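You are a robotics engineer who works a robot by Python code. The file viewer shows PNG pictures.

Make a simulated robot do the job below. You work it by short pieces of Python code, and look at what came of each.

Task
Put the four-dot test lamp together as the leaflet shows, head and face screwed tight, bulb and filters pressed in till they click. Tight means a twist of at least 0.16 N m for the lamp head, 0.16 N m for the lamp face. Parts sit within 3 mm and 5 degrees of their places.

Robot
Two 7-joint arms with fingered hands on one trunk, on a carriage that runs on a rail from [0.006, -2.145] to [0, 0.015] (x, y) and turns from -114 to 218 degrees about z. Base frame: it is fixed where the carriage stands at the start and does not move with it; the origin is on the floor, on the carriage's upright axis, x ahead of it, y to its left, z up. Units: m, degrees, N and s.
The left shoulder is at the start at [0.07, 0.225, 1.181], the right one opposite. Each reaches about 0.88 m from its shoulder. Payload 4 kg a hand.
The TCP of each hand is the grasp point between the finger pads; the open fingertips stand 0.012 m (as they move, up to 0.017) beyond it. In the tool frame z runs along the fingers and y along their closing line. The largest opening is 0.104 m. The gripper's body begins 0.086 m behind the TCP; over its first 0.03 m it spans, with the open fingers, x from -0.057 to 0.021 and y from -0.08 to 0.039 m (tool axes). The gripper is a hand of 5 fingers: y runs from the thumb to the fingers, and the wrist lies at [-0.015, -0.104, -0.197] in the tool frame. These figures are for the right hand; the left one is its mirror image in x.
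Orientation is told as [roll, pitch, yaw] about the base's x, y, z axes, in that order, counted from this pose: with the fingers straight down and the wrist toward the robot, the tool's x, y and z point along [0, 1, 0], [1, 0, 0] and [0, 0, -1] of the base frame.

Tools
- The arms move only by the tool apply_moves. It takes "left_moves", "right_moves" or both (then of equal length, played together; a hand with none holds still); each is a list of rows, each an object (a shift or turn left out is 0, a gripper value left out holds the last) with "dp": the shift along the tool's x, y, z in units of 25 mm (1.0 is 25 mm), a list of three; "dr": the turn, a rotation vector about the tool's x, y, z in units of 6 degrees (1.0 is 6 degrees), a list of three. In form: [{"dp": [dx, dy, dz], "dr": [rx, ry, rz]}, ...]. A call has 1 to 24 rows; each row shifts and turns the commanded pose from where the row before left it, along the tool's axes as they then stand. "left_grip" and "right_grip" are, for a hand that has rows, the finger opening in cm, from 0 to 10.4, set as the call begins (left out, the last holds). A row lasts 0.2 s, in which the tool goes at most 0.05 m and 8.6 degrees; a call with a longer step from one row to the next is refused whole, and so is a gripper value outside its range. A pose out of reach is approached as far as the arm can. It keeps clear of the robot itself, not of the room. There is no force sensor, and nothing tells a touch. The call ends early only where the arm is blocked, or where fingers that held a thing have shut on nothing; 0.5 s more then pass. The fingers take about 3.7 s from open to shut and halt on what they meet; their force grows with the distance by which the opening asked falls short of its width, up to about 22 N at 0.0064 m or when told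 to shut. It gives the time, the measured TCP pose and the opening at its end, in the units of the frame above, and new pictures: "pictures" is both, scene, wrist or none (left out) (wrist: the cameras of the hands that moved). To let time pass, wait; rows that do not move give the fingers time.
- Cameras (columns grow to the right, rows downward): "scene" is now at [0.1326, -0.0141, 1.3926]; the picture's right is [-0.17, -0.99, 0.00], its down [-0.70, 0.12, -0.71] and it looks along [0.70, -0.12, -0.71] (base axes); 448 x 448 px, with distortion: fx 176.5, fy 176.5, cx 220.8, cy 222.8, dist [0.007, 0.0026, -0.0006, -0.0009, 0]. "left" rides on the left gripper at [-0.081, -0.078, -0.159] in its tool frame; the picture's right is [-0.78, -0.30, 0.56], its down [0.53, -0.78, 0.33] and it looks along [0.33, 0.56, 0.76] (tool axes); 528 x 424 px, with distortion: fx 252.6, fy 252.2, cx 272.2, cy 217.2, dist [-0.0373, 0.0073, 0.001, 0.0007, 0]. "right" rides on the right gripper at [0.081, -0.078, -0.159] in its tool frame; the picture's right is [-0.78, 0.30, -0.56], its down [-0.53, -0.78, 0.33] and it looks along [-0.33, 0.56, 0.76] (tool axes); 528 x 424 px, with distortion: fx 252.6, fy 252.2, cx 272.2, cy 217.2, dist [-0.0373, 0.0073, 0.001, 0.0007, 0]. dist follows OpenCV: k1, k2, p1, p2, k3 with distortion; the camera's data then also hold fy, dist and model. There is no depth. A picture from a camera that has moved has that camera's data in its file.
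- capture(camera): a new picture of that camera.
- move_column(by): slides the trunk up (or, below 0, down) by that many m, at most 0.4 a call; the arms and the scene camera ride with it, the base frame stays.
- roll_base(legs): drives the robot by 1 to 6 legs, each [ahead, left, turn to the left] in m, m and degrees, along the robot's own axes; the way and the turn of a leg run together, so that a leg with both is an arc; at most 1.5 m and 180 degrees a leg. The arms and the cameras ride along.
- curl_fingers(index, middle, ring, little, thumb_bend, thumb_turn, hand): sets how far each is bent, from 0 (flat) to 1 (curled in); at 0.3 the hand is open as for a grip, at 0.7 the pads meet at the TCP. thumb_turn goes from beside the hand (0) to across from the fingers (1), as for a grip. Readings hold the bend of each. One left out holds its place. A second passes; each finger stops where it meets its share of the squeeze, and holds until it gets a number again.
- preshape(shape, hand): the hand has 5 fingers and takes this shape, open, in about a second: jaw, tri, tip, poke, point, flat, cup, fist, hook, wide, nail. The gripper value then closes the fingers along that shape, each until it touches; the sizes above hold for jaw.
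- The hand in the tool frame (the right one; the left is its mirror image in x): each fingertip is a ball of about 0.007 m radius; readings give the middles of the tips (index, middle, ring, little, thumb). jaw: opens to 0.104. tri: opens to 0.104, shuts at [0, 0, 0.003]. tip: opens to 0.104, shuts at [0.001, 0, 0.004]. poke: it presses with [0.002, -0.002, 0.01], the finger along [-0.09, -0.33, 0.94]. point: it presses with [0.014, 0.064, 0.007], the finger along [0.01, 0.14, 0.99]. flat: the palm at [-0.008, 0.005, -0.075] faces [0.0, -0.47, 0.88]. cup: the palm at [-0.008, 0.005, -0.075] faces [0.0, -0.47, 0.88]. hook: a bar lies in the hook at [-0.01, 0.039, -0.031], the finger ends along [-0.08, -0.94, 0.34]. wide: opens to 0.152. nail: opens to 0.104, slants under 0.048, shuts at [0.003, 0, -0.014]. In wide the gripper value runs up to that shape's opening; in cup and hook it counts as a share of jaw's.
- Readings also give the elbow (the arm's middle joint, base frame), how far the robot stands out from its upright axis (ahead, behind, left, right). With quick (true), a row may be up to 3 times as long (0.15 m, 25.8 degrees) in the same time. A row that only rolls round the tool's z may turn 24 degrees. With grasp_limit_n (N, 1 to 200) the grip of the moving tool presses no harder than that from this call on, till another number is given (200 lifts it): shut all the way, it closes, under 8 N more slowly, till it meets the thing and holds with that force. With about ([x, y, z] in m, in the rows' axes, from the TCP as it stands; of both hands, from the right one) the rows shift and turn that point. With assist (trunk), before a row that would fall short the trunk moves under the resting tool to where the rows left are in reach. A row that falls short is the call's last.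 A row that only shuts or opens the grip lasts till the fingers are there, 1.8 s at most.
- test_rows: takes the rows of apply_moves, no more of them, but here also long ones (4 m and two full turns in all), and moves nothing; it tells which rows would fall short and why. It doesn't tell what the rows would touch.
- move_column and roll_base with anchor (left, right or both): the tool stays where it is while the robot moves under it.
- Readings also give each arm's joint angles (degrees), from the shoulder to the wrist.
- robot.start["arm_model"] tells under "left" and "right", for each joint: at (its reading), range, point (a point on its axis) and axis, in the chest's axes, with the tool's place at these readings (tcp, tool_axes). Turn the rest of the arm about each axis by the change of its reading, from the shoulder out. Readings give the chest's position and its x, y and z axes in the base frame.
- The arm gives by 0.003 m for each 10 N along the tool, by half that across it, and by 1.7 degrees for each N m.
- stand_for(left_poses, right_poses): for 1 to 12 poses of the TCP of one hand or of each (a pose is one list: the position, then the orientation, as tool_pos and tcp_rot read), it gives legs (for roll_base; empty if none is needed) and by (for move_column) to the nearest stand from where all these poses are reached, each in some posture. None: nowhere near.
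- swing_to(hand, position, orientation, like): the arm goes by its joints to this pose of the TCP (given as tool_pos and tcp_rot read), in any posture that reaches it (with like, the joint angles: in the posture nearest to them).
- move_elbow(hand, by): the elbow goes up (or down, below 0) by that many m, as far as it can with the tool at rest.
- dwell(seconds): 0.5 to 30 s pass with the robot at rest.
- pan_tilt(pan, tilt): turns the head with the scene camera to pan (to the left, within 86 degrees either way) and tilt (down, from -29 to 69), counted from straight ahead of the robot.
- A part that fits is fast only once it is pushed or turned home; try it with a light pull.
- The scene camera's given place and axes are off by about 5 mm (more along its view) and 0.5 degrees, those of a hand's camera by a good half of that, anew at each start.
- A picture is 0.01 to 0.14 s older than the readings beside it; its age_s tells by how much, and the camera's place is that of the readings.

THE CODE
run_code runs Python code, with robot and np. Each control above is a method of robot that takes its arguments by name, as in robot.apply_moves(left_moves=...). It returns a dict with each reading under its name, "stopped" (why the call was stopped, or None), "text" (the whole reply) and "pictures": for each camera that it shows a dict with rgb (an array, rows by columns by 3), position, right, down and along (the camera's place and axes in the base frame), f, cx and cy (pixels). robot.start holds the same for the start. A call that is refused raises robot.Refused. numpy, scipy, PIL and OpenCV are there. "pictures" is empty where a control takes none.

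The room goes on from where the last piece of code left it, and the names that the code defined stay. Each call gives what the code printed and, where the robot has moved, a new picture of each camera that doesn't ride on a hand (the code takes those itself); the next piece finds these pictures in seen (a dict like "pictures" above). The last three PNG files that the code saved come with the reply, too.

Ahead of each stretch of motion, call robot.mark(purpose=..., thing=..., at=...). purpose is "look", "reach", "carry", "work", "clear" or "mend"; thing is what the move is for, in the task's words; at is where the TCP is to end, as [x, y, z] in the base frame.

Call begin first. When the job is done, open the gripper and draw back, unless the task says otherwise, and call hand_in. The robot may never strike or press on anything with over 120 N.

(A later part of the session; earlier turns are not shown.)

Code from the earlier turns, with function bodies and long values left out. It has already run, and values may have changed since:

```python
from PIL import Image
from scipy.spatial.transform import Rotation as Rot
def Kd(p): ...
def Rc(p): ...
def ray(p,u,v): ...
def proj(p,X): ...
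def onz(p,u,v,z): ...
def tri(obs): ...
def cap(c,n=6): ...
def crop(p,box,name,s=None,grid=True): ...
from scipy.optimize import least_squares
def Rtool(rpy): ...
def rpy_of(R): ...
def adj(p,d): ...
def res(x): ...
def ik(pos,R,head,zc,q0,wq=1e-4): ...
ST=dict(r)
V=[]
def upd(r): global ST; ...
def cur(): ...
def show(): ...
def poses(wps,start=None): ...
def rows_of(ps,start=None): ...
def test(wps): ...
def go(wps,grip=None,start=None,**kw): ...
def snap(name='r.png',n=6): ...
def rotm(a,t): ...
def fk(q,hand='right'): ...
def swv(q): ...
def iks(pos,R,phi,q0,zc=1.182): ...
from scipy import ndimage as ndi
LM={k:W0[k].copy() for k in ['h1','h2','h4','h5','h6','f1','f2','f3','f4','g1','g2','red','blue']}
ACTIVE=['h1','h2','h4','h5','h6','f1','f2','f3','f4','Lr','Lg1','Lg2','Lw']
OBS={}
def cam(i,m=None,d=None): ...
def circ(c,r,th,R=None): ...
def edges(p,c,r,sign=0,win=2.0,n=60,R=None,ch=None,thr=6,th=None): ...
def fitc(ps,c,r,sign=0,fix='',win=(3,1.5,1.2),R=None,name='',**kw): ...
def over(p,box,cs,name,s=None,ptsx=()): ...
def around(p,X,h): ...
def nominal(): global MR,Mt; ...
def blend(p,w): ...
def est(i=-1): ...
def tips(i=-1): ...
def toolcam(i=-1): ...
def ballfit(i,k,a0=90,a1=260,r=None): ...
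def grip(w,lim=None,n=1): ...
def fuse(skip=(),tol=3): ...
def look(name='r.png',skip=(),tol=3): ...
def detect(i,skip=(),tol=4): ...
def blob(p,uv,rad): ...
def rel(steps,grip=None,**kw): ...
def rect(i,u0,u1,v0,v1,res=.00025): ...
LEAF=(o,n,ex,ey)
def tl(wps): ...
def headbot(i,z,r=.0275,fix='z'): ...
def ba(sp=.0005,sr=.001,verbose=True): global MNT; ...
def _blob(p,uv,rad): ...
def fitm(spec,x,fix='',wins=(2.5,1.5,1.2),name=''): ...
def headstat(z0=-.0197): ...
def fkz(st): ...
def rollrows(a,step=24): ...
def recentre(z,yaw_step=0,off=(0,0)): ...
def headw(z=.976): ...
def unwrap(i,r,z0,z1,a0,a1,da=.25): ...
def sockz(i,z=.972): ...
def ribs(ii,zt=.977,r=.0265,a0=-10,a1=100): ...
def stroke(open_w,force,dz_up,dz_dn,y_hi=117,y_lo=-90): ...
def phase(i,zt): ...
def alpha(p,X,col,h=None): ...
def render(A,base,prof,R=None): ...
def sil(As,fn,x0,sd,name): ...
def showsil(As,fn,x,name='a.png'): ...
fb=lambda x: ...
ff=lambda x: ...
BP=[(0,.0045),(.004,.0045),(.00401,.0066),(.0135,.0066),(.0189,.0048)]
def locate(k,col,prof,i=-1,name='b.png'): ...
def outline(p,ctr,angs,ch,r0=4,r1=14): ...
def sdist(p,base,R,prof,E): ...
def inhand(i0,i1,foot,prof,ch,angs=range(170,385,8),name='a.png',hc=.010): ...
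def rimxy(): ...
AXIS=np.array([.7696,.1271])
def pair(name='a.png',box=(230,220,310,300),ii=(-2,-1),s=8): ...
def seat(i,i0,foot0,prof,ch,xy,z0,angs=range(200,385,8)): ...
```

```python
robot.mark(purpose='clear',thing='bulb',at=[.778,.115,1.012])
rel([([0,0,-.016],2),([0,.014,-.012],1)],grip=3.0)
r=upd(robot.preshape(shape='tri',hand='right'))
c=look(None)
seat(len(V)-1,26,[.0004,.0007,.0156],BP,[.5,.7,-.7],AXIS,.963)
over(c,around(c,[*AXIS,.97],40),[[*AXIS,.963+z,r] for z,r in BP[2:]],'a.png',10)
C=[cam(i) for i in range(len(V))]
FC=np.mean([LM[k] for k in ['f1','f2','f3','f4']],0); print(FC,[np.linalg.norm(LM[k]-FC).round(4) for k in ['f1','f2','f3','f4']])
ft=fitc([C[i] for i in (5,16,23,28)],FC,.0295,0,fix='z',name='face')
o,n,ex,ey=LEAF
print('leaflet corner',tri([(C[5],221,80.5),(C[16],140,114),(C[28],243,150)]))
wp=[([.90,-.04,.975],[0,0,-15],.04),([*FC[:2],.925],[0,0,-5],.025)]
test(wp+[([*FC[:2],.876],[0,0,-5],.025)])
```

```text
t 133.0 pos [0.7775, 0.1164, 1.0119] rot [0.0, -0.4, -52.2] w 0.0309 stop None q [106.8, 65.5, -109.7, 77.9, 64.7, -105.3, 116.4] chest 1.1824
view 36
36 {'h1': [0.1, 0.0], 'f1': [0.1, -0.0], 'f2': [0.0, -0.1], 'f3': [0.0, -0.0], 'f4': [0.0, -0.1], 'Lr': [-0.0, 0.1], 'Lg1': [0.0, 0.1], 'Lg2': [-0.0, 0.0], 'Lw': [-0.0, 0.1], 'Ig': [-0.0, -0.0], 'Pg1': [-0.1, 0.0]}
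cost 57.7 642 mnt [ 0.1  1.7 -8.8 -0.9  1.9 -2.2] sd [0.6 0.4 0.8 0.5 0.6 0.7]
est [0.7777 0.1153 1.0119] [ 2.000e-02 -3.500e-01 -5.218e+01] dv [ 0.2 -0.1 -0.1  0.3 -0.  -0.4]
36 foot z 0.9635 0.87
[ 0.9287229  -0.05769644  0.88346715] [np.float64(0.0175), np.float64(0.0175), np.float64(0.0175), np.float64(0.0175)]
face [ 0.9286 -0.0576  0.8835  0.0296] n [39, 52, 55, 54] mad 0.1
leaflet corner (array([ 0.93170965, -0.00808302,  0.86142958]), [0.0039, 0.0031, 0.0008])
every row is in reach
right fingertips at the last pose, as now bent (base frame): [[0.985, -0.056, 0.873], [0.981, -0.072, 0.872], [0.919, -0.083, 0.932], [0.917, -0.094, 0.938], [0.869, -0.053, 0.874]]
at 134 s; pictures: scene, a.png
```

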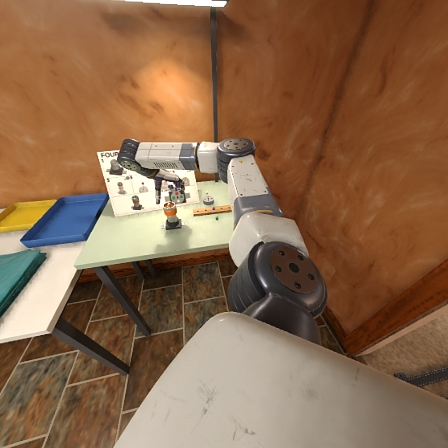

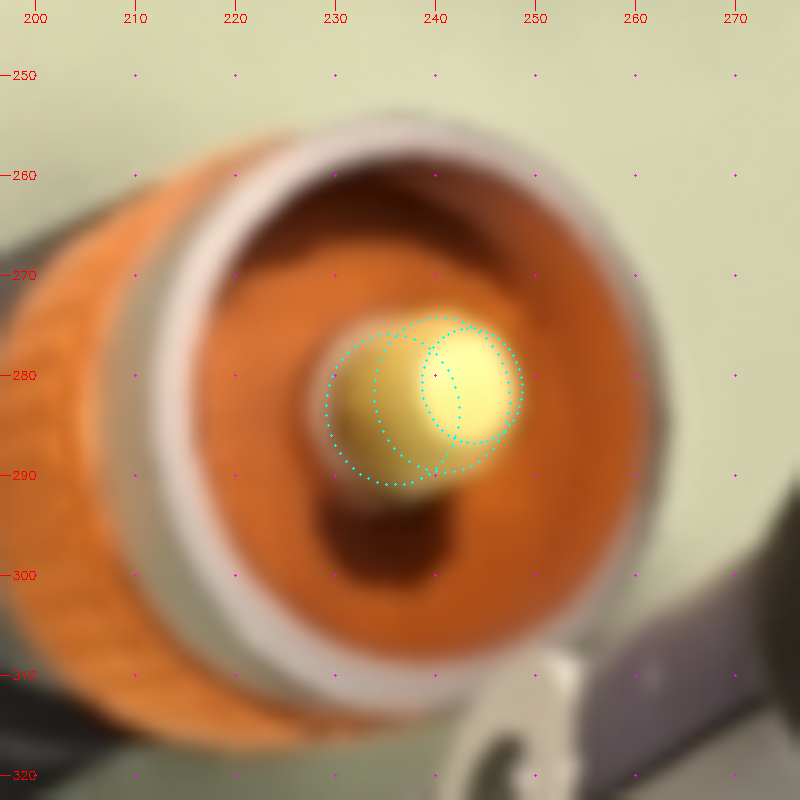

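```python
A=np.array([LM[k] for k in ['Lr','Lg1','Lg2','Lw','Ig','Iy','Pg1','Ir','Pr']]); o=A.mean(0); n=np.linalg.svd(A-o)[2][2]; n*=-np.sign(n[0]); ex=np.cross([0,0,1],n); ex/=np.linalg.norm(ex); ey=np.cross(ex,n)
def onleaf(c,u,v):
    a,d=ray(c,u,v); return a+d*((o-a)@n)/(d@n)
BR=onleaf(C[16],140,114); TR=onleaf(C[15],512,60); BL=onleaf(C[15],45,44); print(BR,TR,BL)
LEAF=(o,n,ex,ey,(BL-o)@ex,(BR-o)@ex,(TR-o)@ey,(BR-o)@ey)
def dleaf(X):
    o,n,ex,ey,u0,u1,v0,v1=LEAF; d=X-o; u,v,w=d@ex,d@ey,d@n
    return np.sqrt((u-np.clip(u,u0,u1))**2+(v-np.clip(v,v0,v1))**2+(w-np.clip(w,-.004,0))**2)
def handballs(w=.08):
    B=[([.081,-.078,-.165],.04),([-.015,-.104,-.197],.055),([-.015,-.07,-.15],.05),([-.015,-.03,-.11],.045),([-.015,.005,-.08],.04),([0,-.045,-.06],.022),([.008,.03,-.05],.016),([.009,w/2+.007,.003],.008),([.009,w/2+.02,-.02],.011),([0,-w/2-.008,.003],.009),([0,-w/2-.02,-.02],.013)]
    return np.array([b[0] for b in B]),np.array([b[1] for b in B])
def clear(wps,w=.08):
    Bc,Br=handballs(w); D=np.array([dleaf(p+Bc@R.T)-Br for p,R in poses(wps)]); print('leaflet clearance',D.min().round(3),np.unravel_index(D.argmin(),D.shape)); return D.min()
wp=[([.88,-.04,.975],[0,0,-15],.04),([*FC[:2],.92],[0,0,-5],.025),([*FC[:2],.8765],[0,0,-5],.011)]
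assert clear(wp)>.015
robot.mark(purpose='reach',thing='lamp face',at=[*FC[:2],.8765])
go(wp,start=est(),grip=7.8)
c=look()
t,R=est(); print('face in tool',R.T@(FC-t))
```

```text
[ 0.92910134 -0.00421331  0.86236482] [1.08028443 0.00827851 1.12487664] [0.88165407 0.40720364 0.86481518]
leaflet clearance 0.037 (np.int64(12), np.int64(6))
t 137.0 pos [0.9272, -0.0577, 0.8762] rot [0.1, 0.2, -5.1] w 0.078 stop None q [88.8, 80.9, -113.5, 53.7, 76.2, -41.4, 49.3] chest 1.1866
  err mm [-1.5 -0.  -0.3] rows 13
view 37
37 {'h1': [0.3, 1.3], 'h2': [0.4, 1.4], 'h4': [-0.4, 1.9], 'h5': [0.1, 1.1], 'f1': [-0.1, 1.1], 'f4': [0.2, 1.7], 'Lr': [-0.7, 0.7], 'Lg2': [-0.5, 0.8], 'Lw': [-0.5, 0.9]}
cost 79.9 660 mnt [-0.1  1.6 -8.7 -0.9  2.2 -2.2] sd [0.6 0.4 0.8 0.5 0.6 0.7]
est [ 0.9285 -0.0582  0.8759] [ 0.1   0.15 -5.09] dv [ 0.6  0.3  0.  -0.5  0.3  0.3]
face in tool [ 0.00051287  0.00015216 -0.00751769]
at 137 s; pictures: scene, r.png
```

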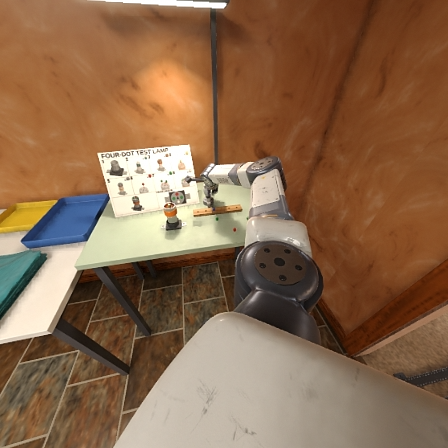

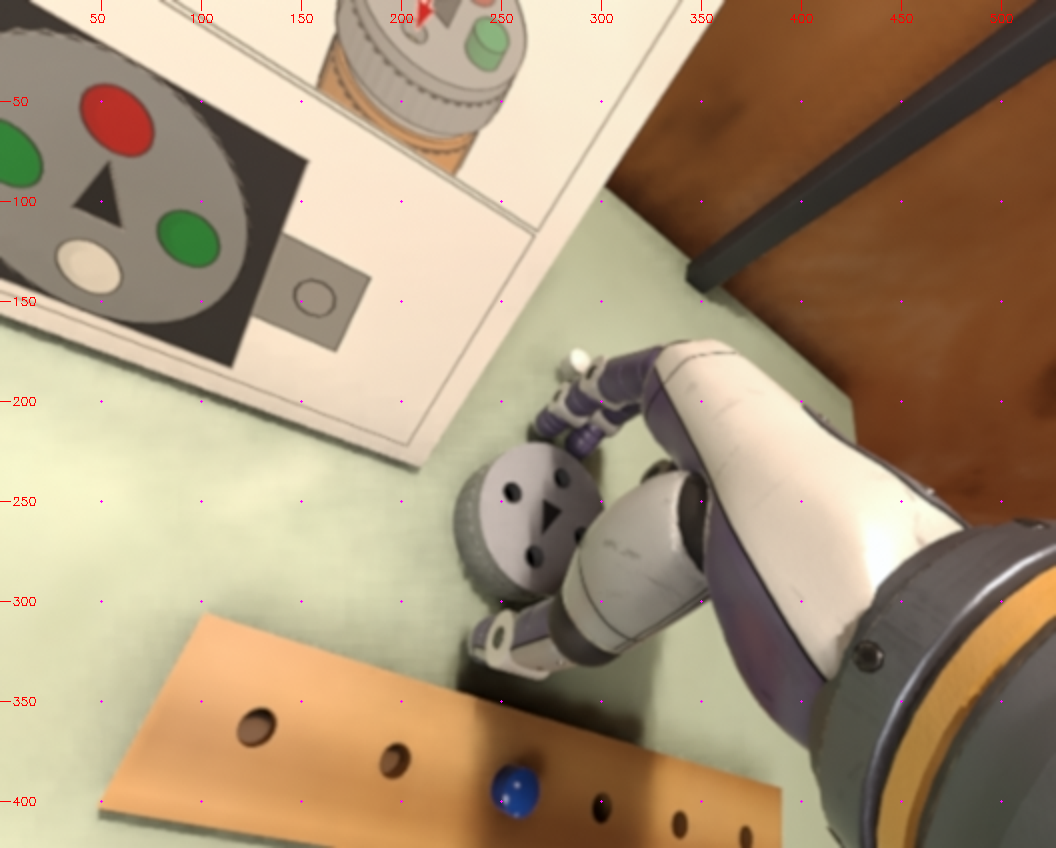

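```python
OBS[37]={k:v for k,v in OBS[37].items() if k in('Lr','Lg2','Lw','h5')}
ACTIVE=[k for k in ACTIVE if k[0]!='f']
A0=np.degrees(np.arctan2(*(LM['f4']-LM['f2'])[[1,0]])); print('arrow az',A0)
grip(0,16)
c=look(None,skip=('h1','h2','h4','h6'))
def facefit(p,c0,a0,R0_=np.eye(3),fix='',holes=(0,1,2,3),rim=(0,355),name='face',wins=(2.5,1.5,1.0),rh=.0037):
    x=np.r_[c0,np.radians(a0),0,0]; fr=[i for i,k in enumerate('xyzauv') if k not in fix]
    def mod(z):
        R=R0_@Rot.from_rotvec([z[4],z[5],0]).as_matrix()
        return R,[(z[:3]+R@np.r_[.0175*np.cos(z[3]+k*np.pi/2),.0175*np.sin(z[3]+k*np.pi/2),0],rh) for k in holes]+[(z[:3],.0296)]
    for w in wins:
        R,cs=mod(x); E=[edges(p,a,r,1,w,n=20,R=R,thr=4) for a,r in cs[:-1]]+[edges(p,*cs[-1],0,w,R=R,thr=3,th=np.radians(np.linspace(*rim,70)))]
        def f(y):
            z=x.copy(); z[fr]=y; R,cs=mod(z)
            return np.concatenate([np.sum((proj(p,circ(a,r,e[:,0],R))-e[:,1:3])*e[:,3:],1) for (a,r),e in zip(cs,E) if len(e)])
        s=least_squares(f,x[fr],x_scale=.001,loss='cauchy',f_scale=.3); x[fr]=s.x
    R,cs=mod(x); print(name,x[:3].round(4),np.degrees(x[3:]).round(1),[len(e) for e in E],np.median(abs(s.fun)).round(2)); return x,[(np.r_[a,r],R) for a,r in cs]
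xa,ca=facefit(cam(37),FC,A0,fix='zuv',holes=(0,2,3)); xb_,cb=facefit(c,FC,A0,fix='zuv',holes=(0,2,3)); facefit(c,xb_[:3],np.degrees(xb_[3]),fix='z',holes=(0,2,3)); facefit(cam(37),xa[:3],np.degrees(xa[3]),fix='z',holes=(0,2,3))
t,R=est(); FT=R.T@(xb_[:3]-t); print('face in tool',FT); FA=np.degrees(xb_[3])-rpy_of(R)[2]; print(FA)
Image.fromarray(np.hstack([over(cam(37),(215,205,325,315),ca,None,6),over(c,(215,205,325,315),cb,None,6)])).save('a.png')
```

```text
arrow az 174.43165905585977
t 139.2 pos [0.927, -0.0579, 0.876] rot [0.1, 0.2, -5.1] w 0.0503 stop None q [88.8, 80.9, -113.5, 53.8, 76.1, -41.4, 49.4] chest 1.1866
[[0.0091, 0.0333, 0.0042], [-0.0085, 0.0332, 0.004]] [0.0002, -0.0346, 0.003] [0.5, 0.51, 0.99, 1.0, 0.52, 1.0]
view 38
38 {'h5': [-0.0, 0.7], 'Lr': [0.1, 0.8], 'Lg2': [0.1, 0.8], 'Lw': [0.1, 0.8]}
cost 59.1 658 mnt [-0.   1.6 -8.7 -1.   2.  -2.2] sd [0.6 0.4 0.8 0.5 0.6 0.6]
est [ 0.9281 -0.0585  0.8757] [ 0.12  0.12 -5.09] dv [ 0.4  0.1 -0.   0.  -0.2  0.3]
face [ 0.9286 -0.0578  0.8835] [174.4   0.    0. ] [20, 20, 20, 51] 0.2
face [ 0.9285 -0.0573  0.8835] [173.1   0.    0. ] [20, 20, 20, 48] 0.22
face [ 0.9286 -0.0573  0.8835] [173.2  -0.3  -0.3] [20, 20, 20, 48] 0.21
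face [ 0.9286 -0.0578  0.8835] [174.8   0.6  -0.4] [20, 20, 20, 51] 0.13
face in tool [ 0.00132161  0.00030258 -0.00778947]
178.23983107563478
at 139 s; pictures: scene, a.png
```

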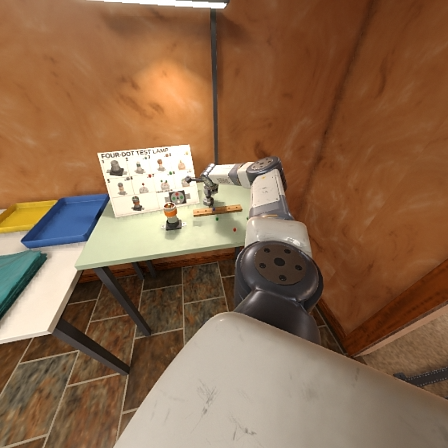

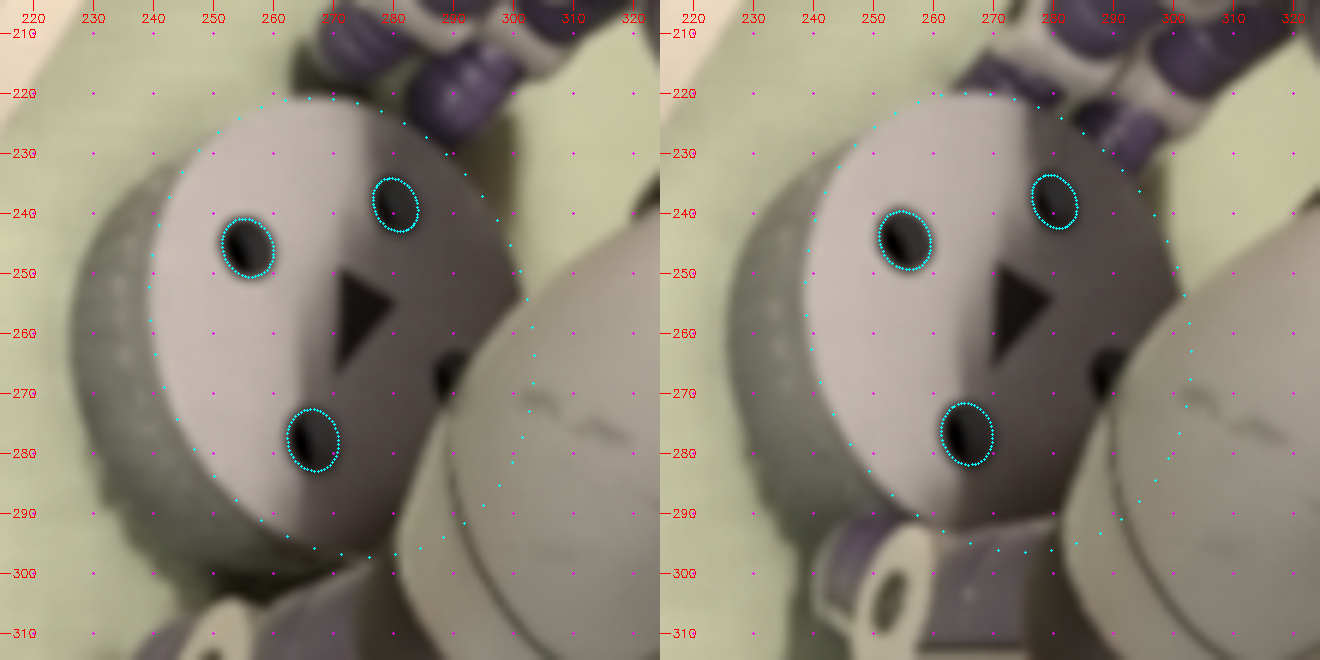

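```python
t,R=est(); Rg=Rtool([0,0,115]); pg=np.r_[AXIS,0]-Rg@np.r_[FT[:2],0]
wp=[([t[0]-.002,t[1]-.001,.905],[0,0,-5],.015),([.87,-.035,.97],[0,0,15],.03),([.80,.06,1.012],[0,0,65],.03),([*pg[:2],1.010],[0,0,108],.02),([*pg[:2],.994],[0,0,115],.008)]
assert clear(wp,.05)>.015; test(wp)
robot.mark(purpose='carry',thing='lamp face',at=[*pg[:2],.987])
go(wp,start=est())
c=look()
t,R=est(); print('axis in tool',R.T@(np.r_[AXIS,.974]-t))
xf,cf=facefit(c,t+R@FT,rpy_of(R)[2]+FA,fix='z',holes=(0,2,3)); print('face in tool',R.T@(xf[:3]-t))
over(c,(160,200,325,340),cf+[[*AXIS,.886,.0195],[*AXIS,.938,.0265]],'a.png',7);
```

```text
leaflet clearance 0.036 (np.int64(2), np.int64(8))
every row is in reach
right fingertips at the last pose, as now bent (base frame): [[0.749, 0.153, 0.99], [0.765, 0.161, 0.99], [0.796, 0.131, 1.055], [0.807, 0.135, 1.061], [0.786, 0.097, 0.991]]
t 143.7 pos [0.7693, 0.1281, 0.9955] rot [-0.1, -0.1, 115.2] w 0.0502 stop None q [97.0, 72.4, -100.2, 52.4, 130.5, -81.9, -81.8] chest 1.187
  err mm [-1.6  0.7  1.5] rows 20
view 39
39 {'Lg1': [0.9, 0.5], 'Lw': [0.8, 0.5]}
cost 60.2 662 mnt [-0.   1.5 -8.7 -1.   2.  -2. ] sd [0.6 0.4 0.8 0.5 0.6 0.6]
est [0.7699 0.1283 0.9941] [-8.0000e-02 -7.0000e-02  1.1523e+02] dv [-0.4 -0.1 -0.4 -0.2  0.7  0.1]
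axis in tool [ 0.00085243 -0.00097144  0.02011889]
face [0.7686 0.1279 1.0019] [293.7   0.4  -0.3] [20, 20, 20, 47] 0.19
face in tool [ 0.001403    0.00023829 -0.00778965]
at 144 s; pictures: scene, r.png, a.png
```

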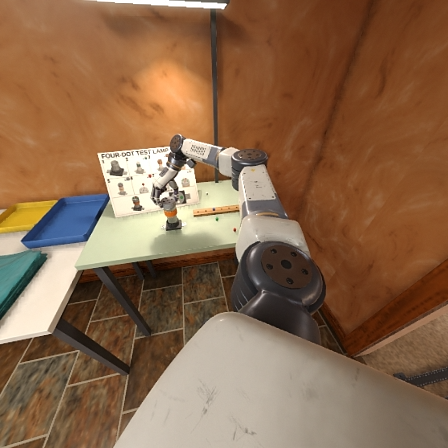

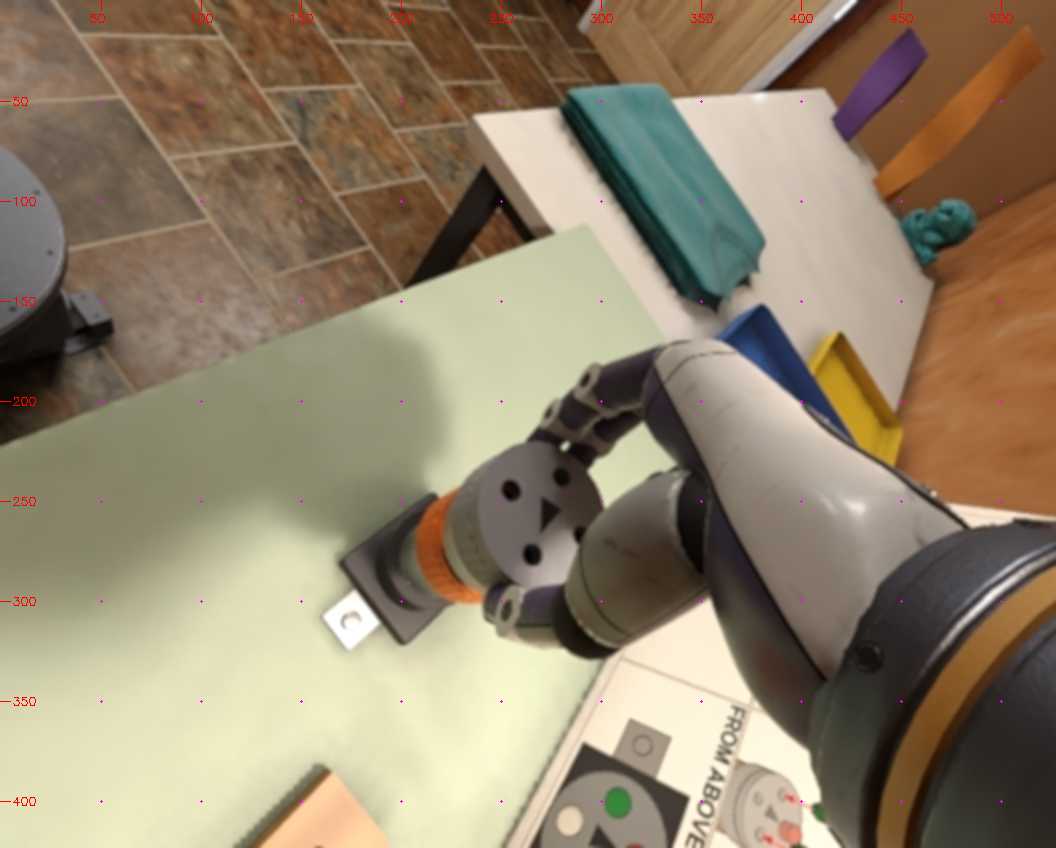

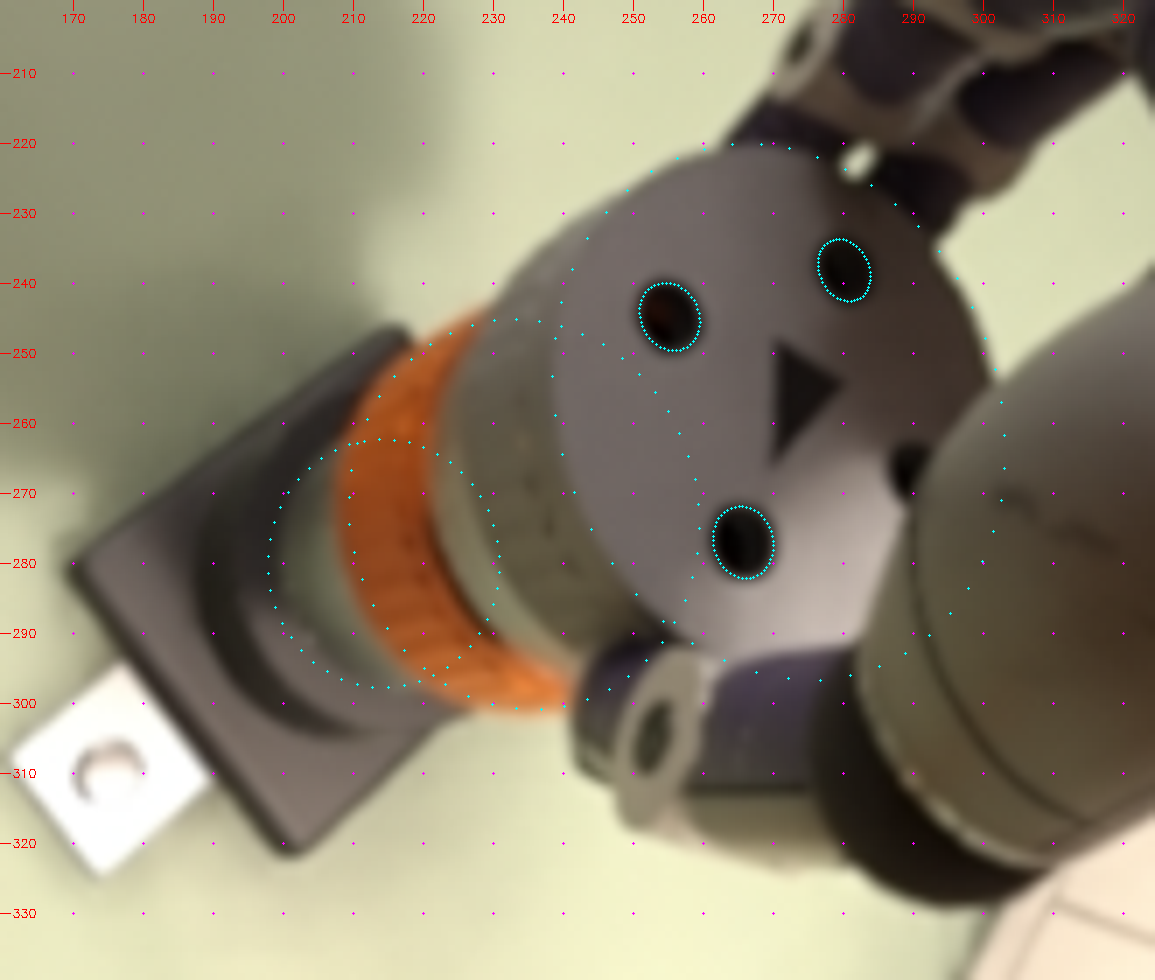

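```python
rel([([-.0005,-.0012,.003],1),([0,0,.007],4)])
c=look(None)
def facestat(name='a.png',az=None,z=None,holes=(0,2,3)):
    c=cam(-1); t,R=est(); print('axis in tool',(R.T@(np.r_[AXIS,.974]-t)).round(4),'tips',ST['right_fingertips'][:2],ST['right_fingertips'][4])
    c0=t+R@FT if z is None else np.r_[AXIS,z]
    xf,cf=facefit(c,c0,rpy_of(R)[2]+FA if az is None else az,fix='z',holes=holes); print('face in tool',(R.T@(xf[:3]-t)).round(4))
    xg_,_=facefit(c,np.r_[AXIS,xf[2]],np.degrees(xf[3]),fix='xyuv',holes=holes,name='on axis')
    over(c,(160,200,325,340),cf+[[*AXIS,.938,.0265]],name,7); return xg_
xf=facestat()
```

```text
t 144.9 pos [0.7699, 0.1267, 0.9878] rot [-0.1, -0.1, 115.2] w 0.0502 stop None q [95.9, 72.2, -100.1, 51.7, 130.9, -81.4, -82.6] chest 1.1877
view 40
40 {'Lg1': [-0.2, -0.5], 'Lw': [-0.1, -0.5]}
cost 60.5 666 mnt [-0.1  1.6 -8.8 -1.   2.  -2. ] sd [0.6 0.4 0.8 0.5 0.6 0.6]
est [0.7709 0.1275 0.9884] [-1.1000e-01 -5.0000e-02  1.1518e+02] dv [ 0.2 -0.2  0.1 -0.1 -0.3 -0.2]
axis in tool [0.0013 0.0002 0.0144] tips [[0.0091, 0.0333, 0.0042], [-0.0092, 0.0316, 0.0045]] [0.0002, -0.0346, 0.003]
face [0.7695 0.1275 0.9962] [2.939e+02 2.000e-01 6.000e-01] [20, 20, 20, 45] 0.16
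face in tool [ 0.0012  0.0006 -0.0078]
on axis [0.7696 0.1271 0.9967] [293.6   0.    0. ] [20, 20, 20, 43] 0.1
at 145 s; pictures: scene, a.png
```

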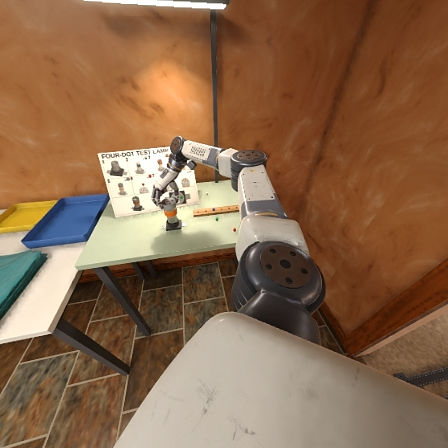

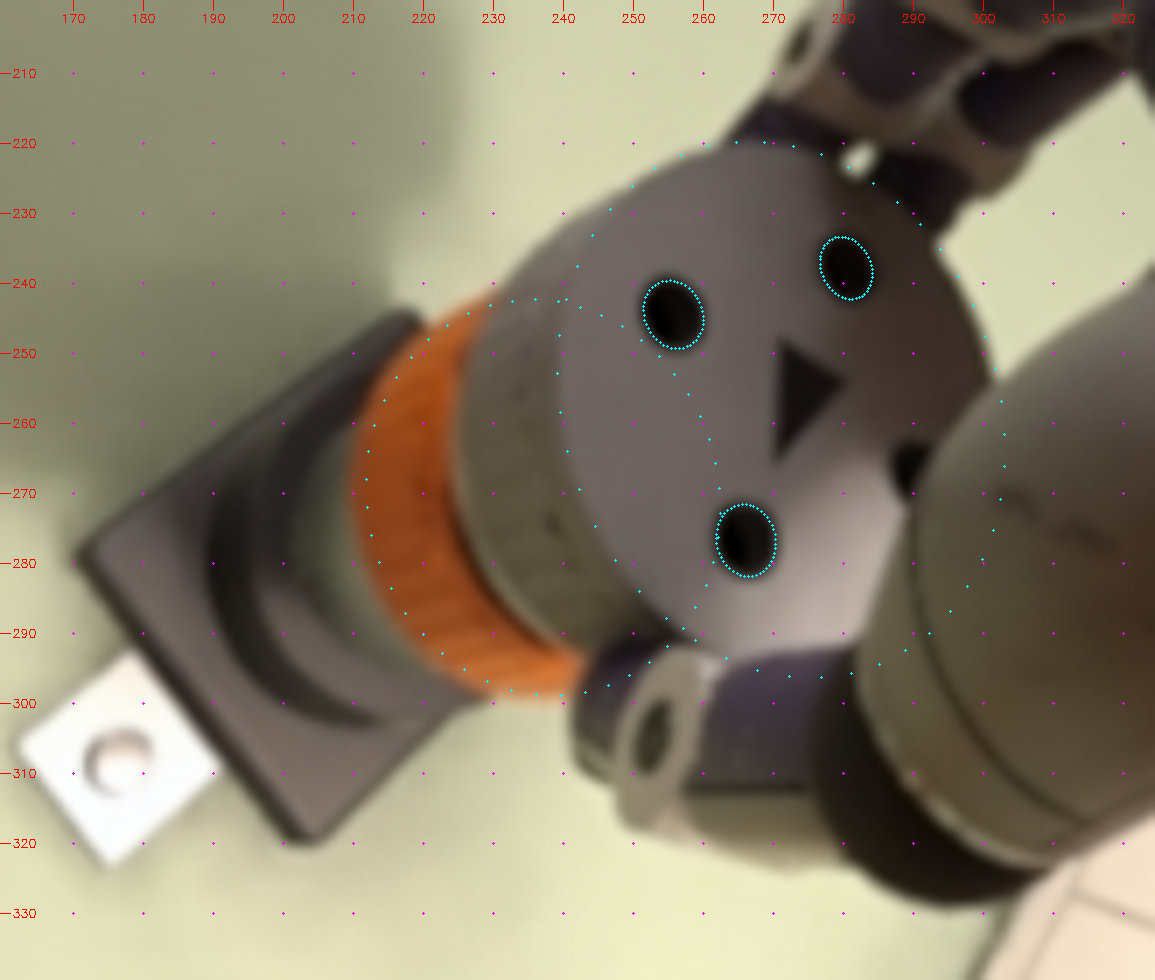

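```python
robot.mark(purpose='work',thing='lamp face',at=[*AXIS,.987])
rows=rollrows(48,8)+rollrows(158,16); ab=[.0013,.0003,0]
tx=robot.test_rows(right_moves=rows,about=ab)['text']; assert tx.startswith('every'),tx
upd(robot.apply_moves(right_moves=rows,about=ab)); show()
c=look(None); xf=facestat(); FH=[(0,.9965),(206,xf[2])]
```

```text
t 148.6 pos [0.7682, 0.1278, 0.9869] rot [0.2, -0.2, -90.9] w 0.0497 stop None q [97.5, 53.3, -105.8, 54.2, 78.3, -115.8, 143.9] chest 1.1856
view 41
41 {'h1': [0.3, -0.1], 'h2': [0.3, -0.1], 'h4': [0.4, -0.1], 'h5': [0.3, -0.1], 'h6': [0.2, -0.1], 'Lr': [0.5, -0.1], 'Lg1': [0.5, -0.0], 'Lg2': [0.4, -0.1], 'Lw': [0.4, 0.0]}
cost 61.3 684 mnt [-0.1  1.6 -8.7 -1.   2.  -2. ] sd [0.6 0.4 0.8 0.5 0.6 0.6]
est [0.7685 0.1273 0.9874] [  0.21  -0.19 -90.9 ] dv [ 0.2  0.1 -0.2  0.4 -0.3 -0. ]
axis in tool [0.0011 0.0002 0.0134] tips [[0.0091, 0.0333, 0.0042], [-0.0101, 0.0319, 0.0039]] [0.0002, -0.0346, 0.003]
face [0.7693 0.1271 0.9952] [87.7 -0.6 -0.5] [20, 20, 20, 46] 0.18
face in tool [ 0.0009  0.0003 -0.0078]
on axis [0.7696 0.1271 0.9956] [87.6  0.   0. ] [20, 20, 20, 46] 0.2
at 149 s; pictures: scene, a.png
```

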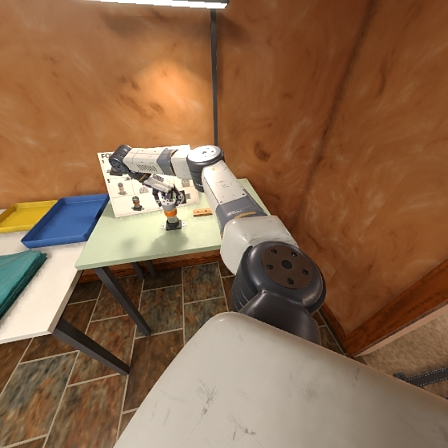

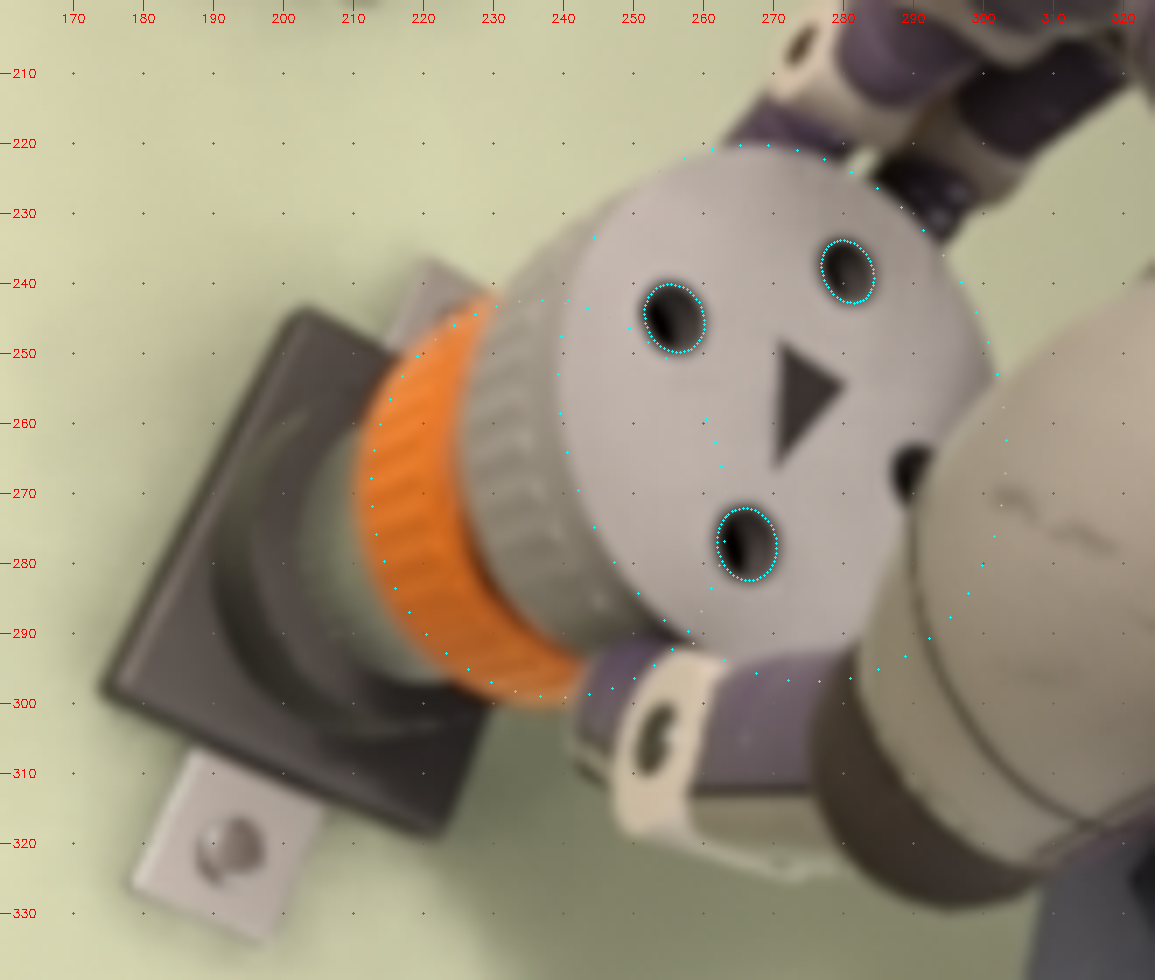

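```python
AZ=87.6; ZF=.9956; TOT=206
def faceaz(z,guess):
    c=cam(-1); g=c['avg'].mean(2); best=[]
    def samp(X):
        u=proj(c,X); return ndi.map_coordinates(g,[u[:,1],u[:,0]],order=1)
    aa=np.arange(0,360,1.); th=np.radians(aa); ring=samp(circ([*AXIS,z],.0175,th))/samp(circ([*AXIS,z],.0115,th)); sc=ndi.gaussian_filter1d(np.sort(ring.reshape(4,90),0)[:3].mean(0),5,mode='wrap'); a=sc.argmin()
    cand=a+np.arange(4)*90.; sc=[]
    for q in cand:
        P2=np.array([[x,y] for x in np.arange(-.008,.0081,.0005) for y in np.arange(-.008,.0081,.0005)]); m=(P2[:,0]>-.004)&(abs(P2[:,1])<(.0075-P2[:,0])*.4)
        ca,sa=np.cos(np.radians(q)),np.sin(np.radians(q)); I=samp(np.c_[AXIS+P2@np.array([[ca,sa],[-sa,ca]]),np.full(len(P2),z)]); sc.append(-np.corrcoef(I,m)[0,1])
    print('arrow scores',cand,np.round(sc,2)); return cand[np.argmax(sc)]
def facecheck(turn):
    global AZ,ZF,TOT
    a=faceaz(ZF-turn/207*.0009,0); y=rpy_of(est()[1])[2]
    hs=tuple(k for k in range(4) if abs((a+90*k-y-255+180)%360-180)>35)
    xf=facestat(az=a,z=ZF-turn/207*.001,holes=hs); a=np.degrees(xf[3]); d=(AZ-a+20)%360-20; TOT+=d
    print('turned',round(d,1),'of',turn,'total',round(TOT),'z',xf[2].round(4),'az',round(a%360,1)); AZ=a; ZF=xf[2]; return d
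stroke(7.2,5,.003,.0007); facecheck(207)
```

```text
t 153.0 pos [0.7704, 0.1276, 0.9873] rot [0.0, -0.3, 116.8] w 0.0741 stop None q [101.4, 71.2, -109.0, 51.0, 135.3, -81.3, -85.3] chest 1.1842
t 155.9 pos [0.7701, 0.1276, 0.9873] rot [0.0, -0.3, 116.9] w 0.0519 stop None q [101.4, 71.3, -109.0, 51.2, 135.2, -81.3, -85.2] chest 1.1841
[[0.0077, 0.0325, 0.0039], [-0.0096, 0.0319, 0.0044]] [-0.0002, -0.0356, 0.0029] [0.5, 0.51, 1.0, 1.0, 0.5, 1.0]
t 159.0 pos [0.7689, 0.1249, 0.9857] rot [0.0, 0.0, -90.0] w 0.0515 stop None q [98.9, 53.7, -108.0, 55.1, 79.4, -114.9, 143.4] chest 1.1847
[[0.0077, 0.0325, 0.0039], [-0.0096, 0.0319, 0.0044], [-0.0248, -0.0051, -0.0634], [-0.0356, -0.0058, -0.0691], [-0.0008, -0.0361, 0.0034]]
arrow scores [ 88. 178. 268. 358.] [0.83 0.5  0.63 0.59]
axis in tool [0.0011 0.0002 0.0134] tips [[0.0077, 0.0325, 0.0039], [-0.0096, 0.0319, 0.0044]] [-0.0008, -0.0361, 0.0034]
face [0.769  0.1267 0.9946] [87.8 -0.9 -0.3] [20, 20, 20, 47] 0.16
face in tool [ 0.0006  0.0006 -0.0072]
on axis [0.7696 0.1271 0.9956] [87.6  0.   0. ] [20, 20, 20, 46] 0.2
turned 0.0 of 207 total 206 z 0.9956 az 87.6
at 159 s; pictures: scene, a.png
```

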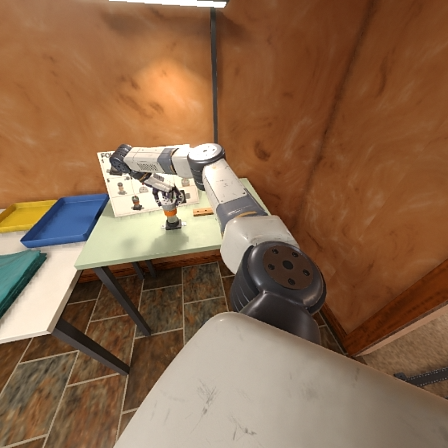

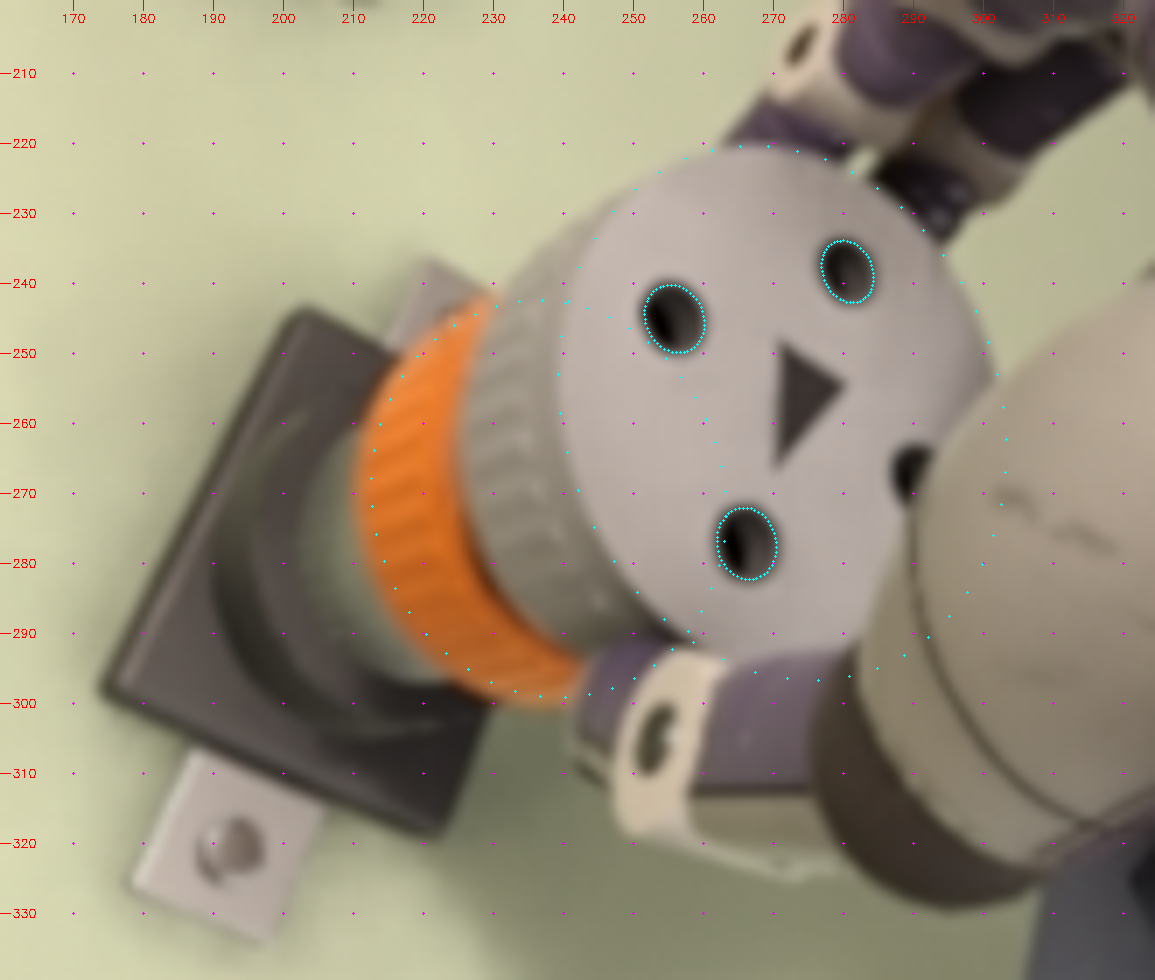

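```python
c=look(None); facecheck(207)
```

```text
view 42
42 {'h1': [0.0, 0.1], 'h2': [-0.1, 0.2], 'h4': [-0.1, 0.2], 'h5': [-0.1, 0.1], 'h6': [-0.2, 0.0], 'Lr': [0.6, 0.9], 'Lg1': [0.7, 0.7], 'Lg2': [0.5, 0.7], 'Lw': [0.6, 0.6]}
cost 65.4 702 mnt [-0.1  1.5 -8.8 -1.1  1.9 -2. ] sd [0.6 0.4 0.8 0.5 0.6 0.6]
est [0.7693 0.1255 0.9858] [ 2.000e-02  3.000e-02 -9.006e+01] dv [ 0.4  0.   0.7  0.5 -0.7 -1.7]
arrow scores [ 61. 151. 241. 331.] [0.62 0.55 0.85 0.5 ]
axis in tool [ 0.0003 -0.0016  0.0118] tips [[0.0077, 0.0325, 0.0039], [-0.0096, 0.0319, 0.0044]] [-0.0008, -0.0361, 0.0034]
face [0.77   0.1276 0.9946] [ 2.422e+02 -2.000e-01 -8.000e-01] [20, 20, 20, 47] 0.11
face in tool [ 0.0007 -0.0021 -0.0088]
on axis [0.7696 0.1271 0.9938] [241.9   0.    0. ] [20, 20, 20, 46] 0.2
turned 205.7 of 207 total 412 z 0.9938 az 241.9
at 159 s; pictures: a.png
```

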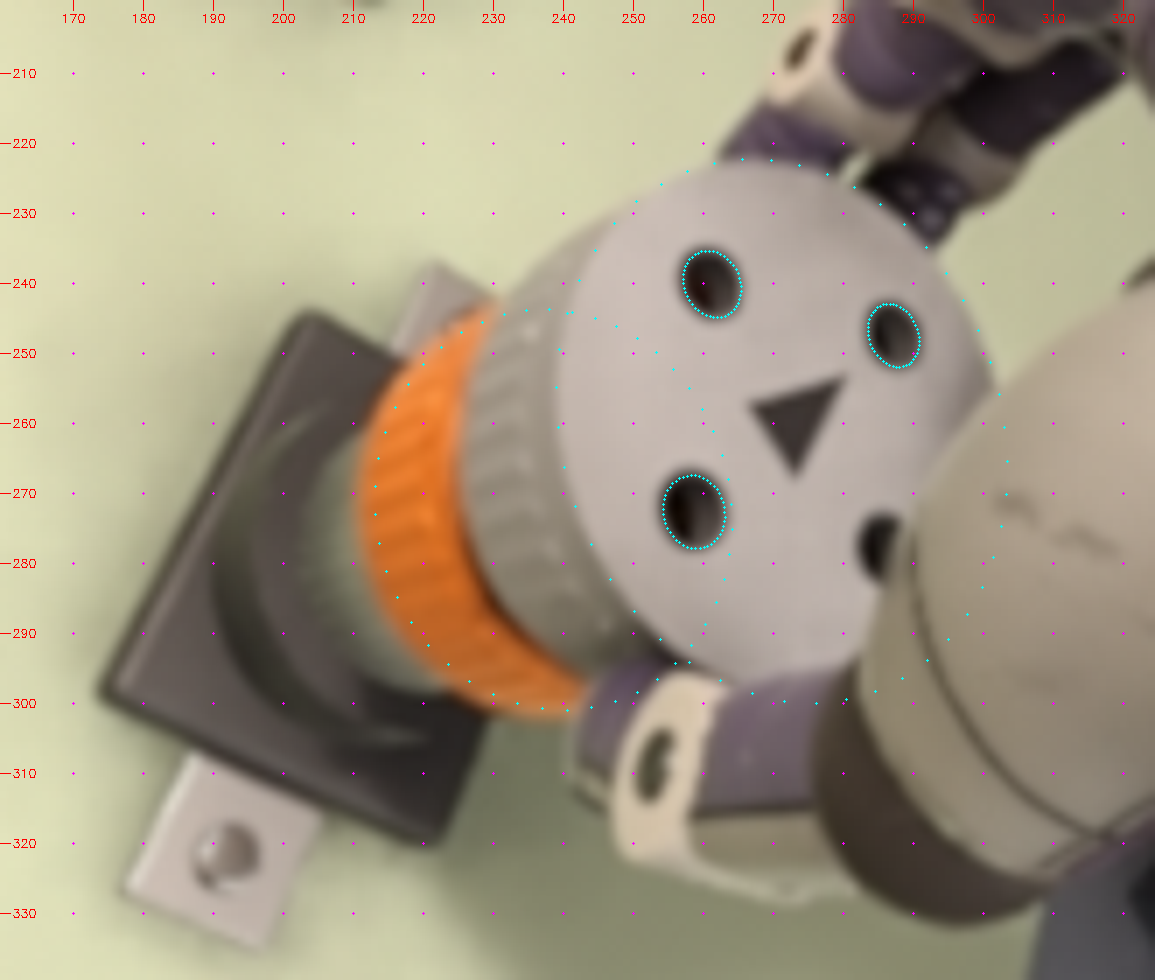

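```python
for it in range(2):
    stroke(7.2,5,0,.0007); c=look(None); d=facecheck(207)
    if d<200: break
```

```text
t 163.1 pos [0.7698, 0.1294, 0.9856] rot [0.0, -0.3, 117.1] w 0.0703 stop None q [100.2, 70.9, -107.8, 50.5, 135.0, -81.4, -85.6] chest 1.1861
t 165.5 pos [0.77, 0.1292, 0.9858] rot [0.0, -0.3, 117.0] w 0.052 stop None q [100.3, 71.0, -107.8, 50.7, 134.9, -81.4, -85.5] chest 1.1861
[[0.0081, 0.0327, 0.0048], [-0.0092, 0.0314, 0.0033]] [0.0007, -0.0365, 0.0029] [0.5, 0.52, 1.0, 1.0, 0.48, 1.0]
t 168.6 pos [0.7699, 0.1252, 0.9859] rot [0.0, 0.0, -89.7] w 0.0519 stop None q [99.8, 53.2, -109.8, 54.7, 80.4, -114.3, 143.1] chest 1.1837
[[0.0078, 0.0325, 0.0042], [-0.0086, 0.0324, 0.0041], [-0.0244, -0.0046, -0.0638], [-0.0375, -0.0058, -0.0691], [0.0009, -0.0354, 0.0031]]
view 43
43 {'h1': [0.1, -0.3], 'h2': [-0.0, -0.3], 'h4': [0.1, -0.2], 'h5': [0.0, -0.3], 'h6': [0.1, -0.2], 'Lr': [-0.1, -0.5], 'Lg1': [-0.1, -0.4], 'Lg2': [-0.0, -0.4], 'Lw': [-0.0, -0.4]}
cost 65.9 720 mnt [-0.1  1.5 -8.8 -1.1  2.  -2.1] sd [0.6 0.4 0.8 0.5 0.6 0.6]
est [0.7694 0.1265 0.9858] [ 2.000e-02  3.000e-02 -8.975e+01] dv [-0.2  0.2 -0.2  0.2  0.1  0.1]
arrow scores [ 38. 128. 218. 308.] [0.91 0.59 0.63 0.58]
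axis in tool [ 0.0002 -0.0006  0.0118] tips [[0.0078, 0.0325, 0.0042], [-0.0086, 0.0324, 0.0041]] [0.0009, -0.0354, 0.0031]
face [0.7697 0.127  0.9928] [38.1 -0.5 -0.3] [20, 20, 20, 20, 45] 0.19
face in tool [ 0.0003 -0.0005 -0.0071]
on axis [0.7696 0.1271 0.9928] [37.9  0.   0. ] [20, 20, 20, 20, 43] 0.19
turned 204.0 of 207 total 616 z 0.9928 az 37.9
t 172.1 pos [0.7695, 0.1298, 0.9867] rot [0.0, -0.1, 116.9] w 0.071 stop None q [99.3, 71.2, -106.2, 51.0, 134.2, -81.3, -85.0] chest 1.1887
t 173.9 pos [0.7699, 0.1278, 0.9855] rot [0.0, 0.0, 116.9] w 0.053 stop None q [99.2, 71.1, -106.2, 50.9, 134.1, -81.4, -85.1] chest 1.1887
[[0.0087, 0.0317, 0.0042], [-0.0091, 0.0312, 0.0046]] [0.0007, -0.0373, 0.0024] [0.51, 0.52, 0.98, 1.0, 0.48, 1.0]
t 177.0 pos [0.7717, 0.1271, 0.9852] rot [0.0, 0.1, -90.3] w 0.053 stop None q [99.4, 52.7, -110.2, 53.8, 80.9, -113.9, 143.3] chest 1.1867
[[0.0088, 0.033, 0.0035], [-0.0095, 0.0326, 0.0035], [-0.0255, -0.005, -0.0639], [-0.0376, -0.0055, -0.0696], [0.0001, -0.0348, 0.0037]]
view 44
44 {'h1': [-0.4, -0.3], 'h2': [-0.4, -0.2], 'h4': [-0.4, -0.2], 'h5': [-0.4, -0.2], 'h6': [-0.4, -0.1], 'Lr': [-0.9, -0.5], 'Lg1': [-0.9, -0.4], 'Lg2': [-0.7, -0.4], 'Lw': [-0.7, -0.3]}
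cost 67.4 738 mnt [-0.1  1.5 -8.7 -1.1  2.  -2. ] sd [0.6 0.4 0.8 0.5 0.6 0.6]
est [0.7705 0.1273 0.9857] [-1.000e-02  7.000e-02 -9.029e+01] dv [-0.5  0.1 -0.1 -0.6  0.5  0. ]
arrow scores [ 15. 105. 195. 285.] [0.64 0.6  0.9  0.57]
axis in tool [-0.0009  0.0002  0.0117] tips [[0.0088, 0.033, 0.0035], [-0.0095, 0.0326, 0.0035]] [0.0001, -0.0348, 0.0037]
face [0.7696 0.127  0.9918] [194.9  -0.6  -0.5] [20, 20, 20, 49] 0.2
face in tool [-0.0009  0.0003 -0.0062]
on axis [0.7696 0.1271 0.992 ] [194.6   0.    0. ] [20, 20, 20, 47] 0.2
turned 203.3 of 207 total 819 z 0.992 az 194.6
at 177 s; pictures: scene, a.png
```

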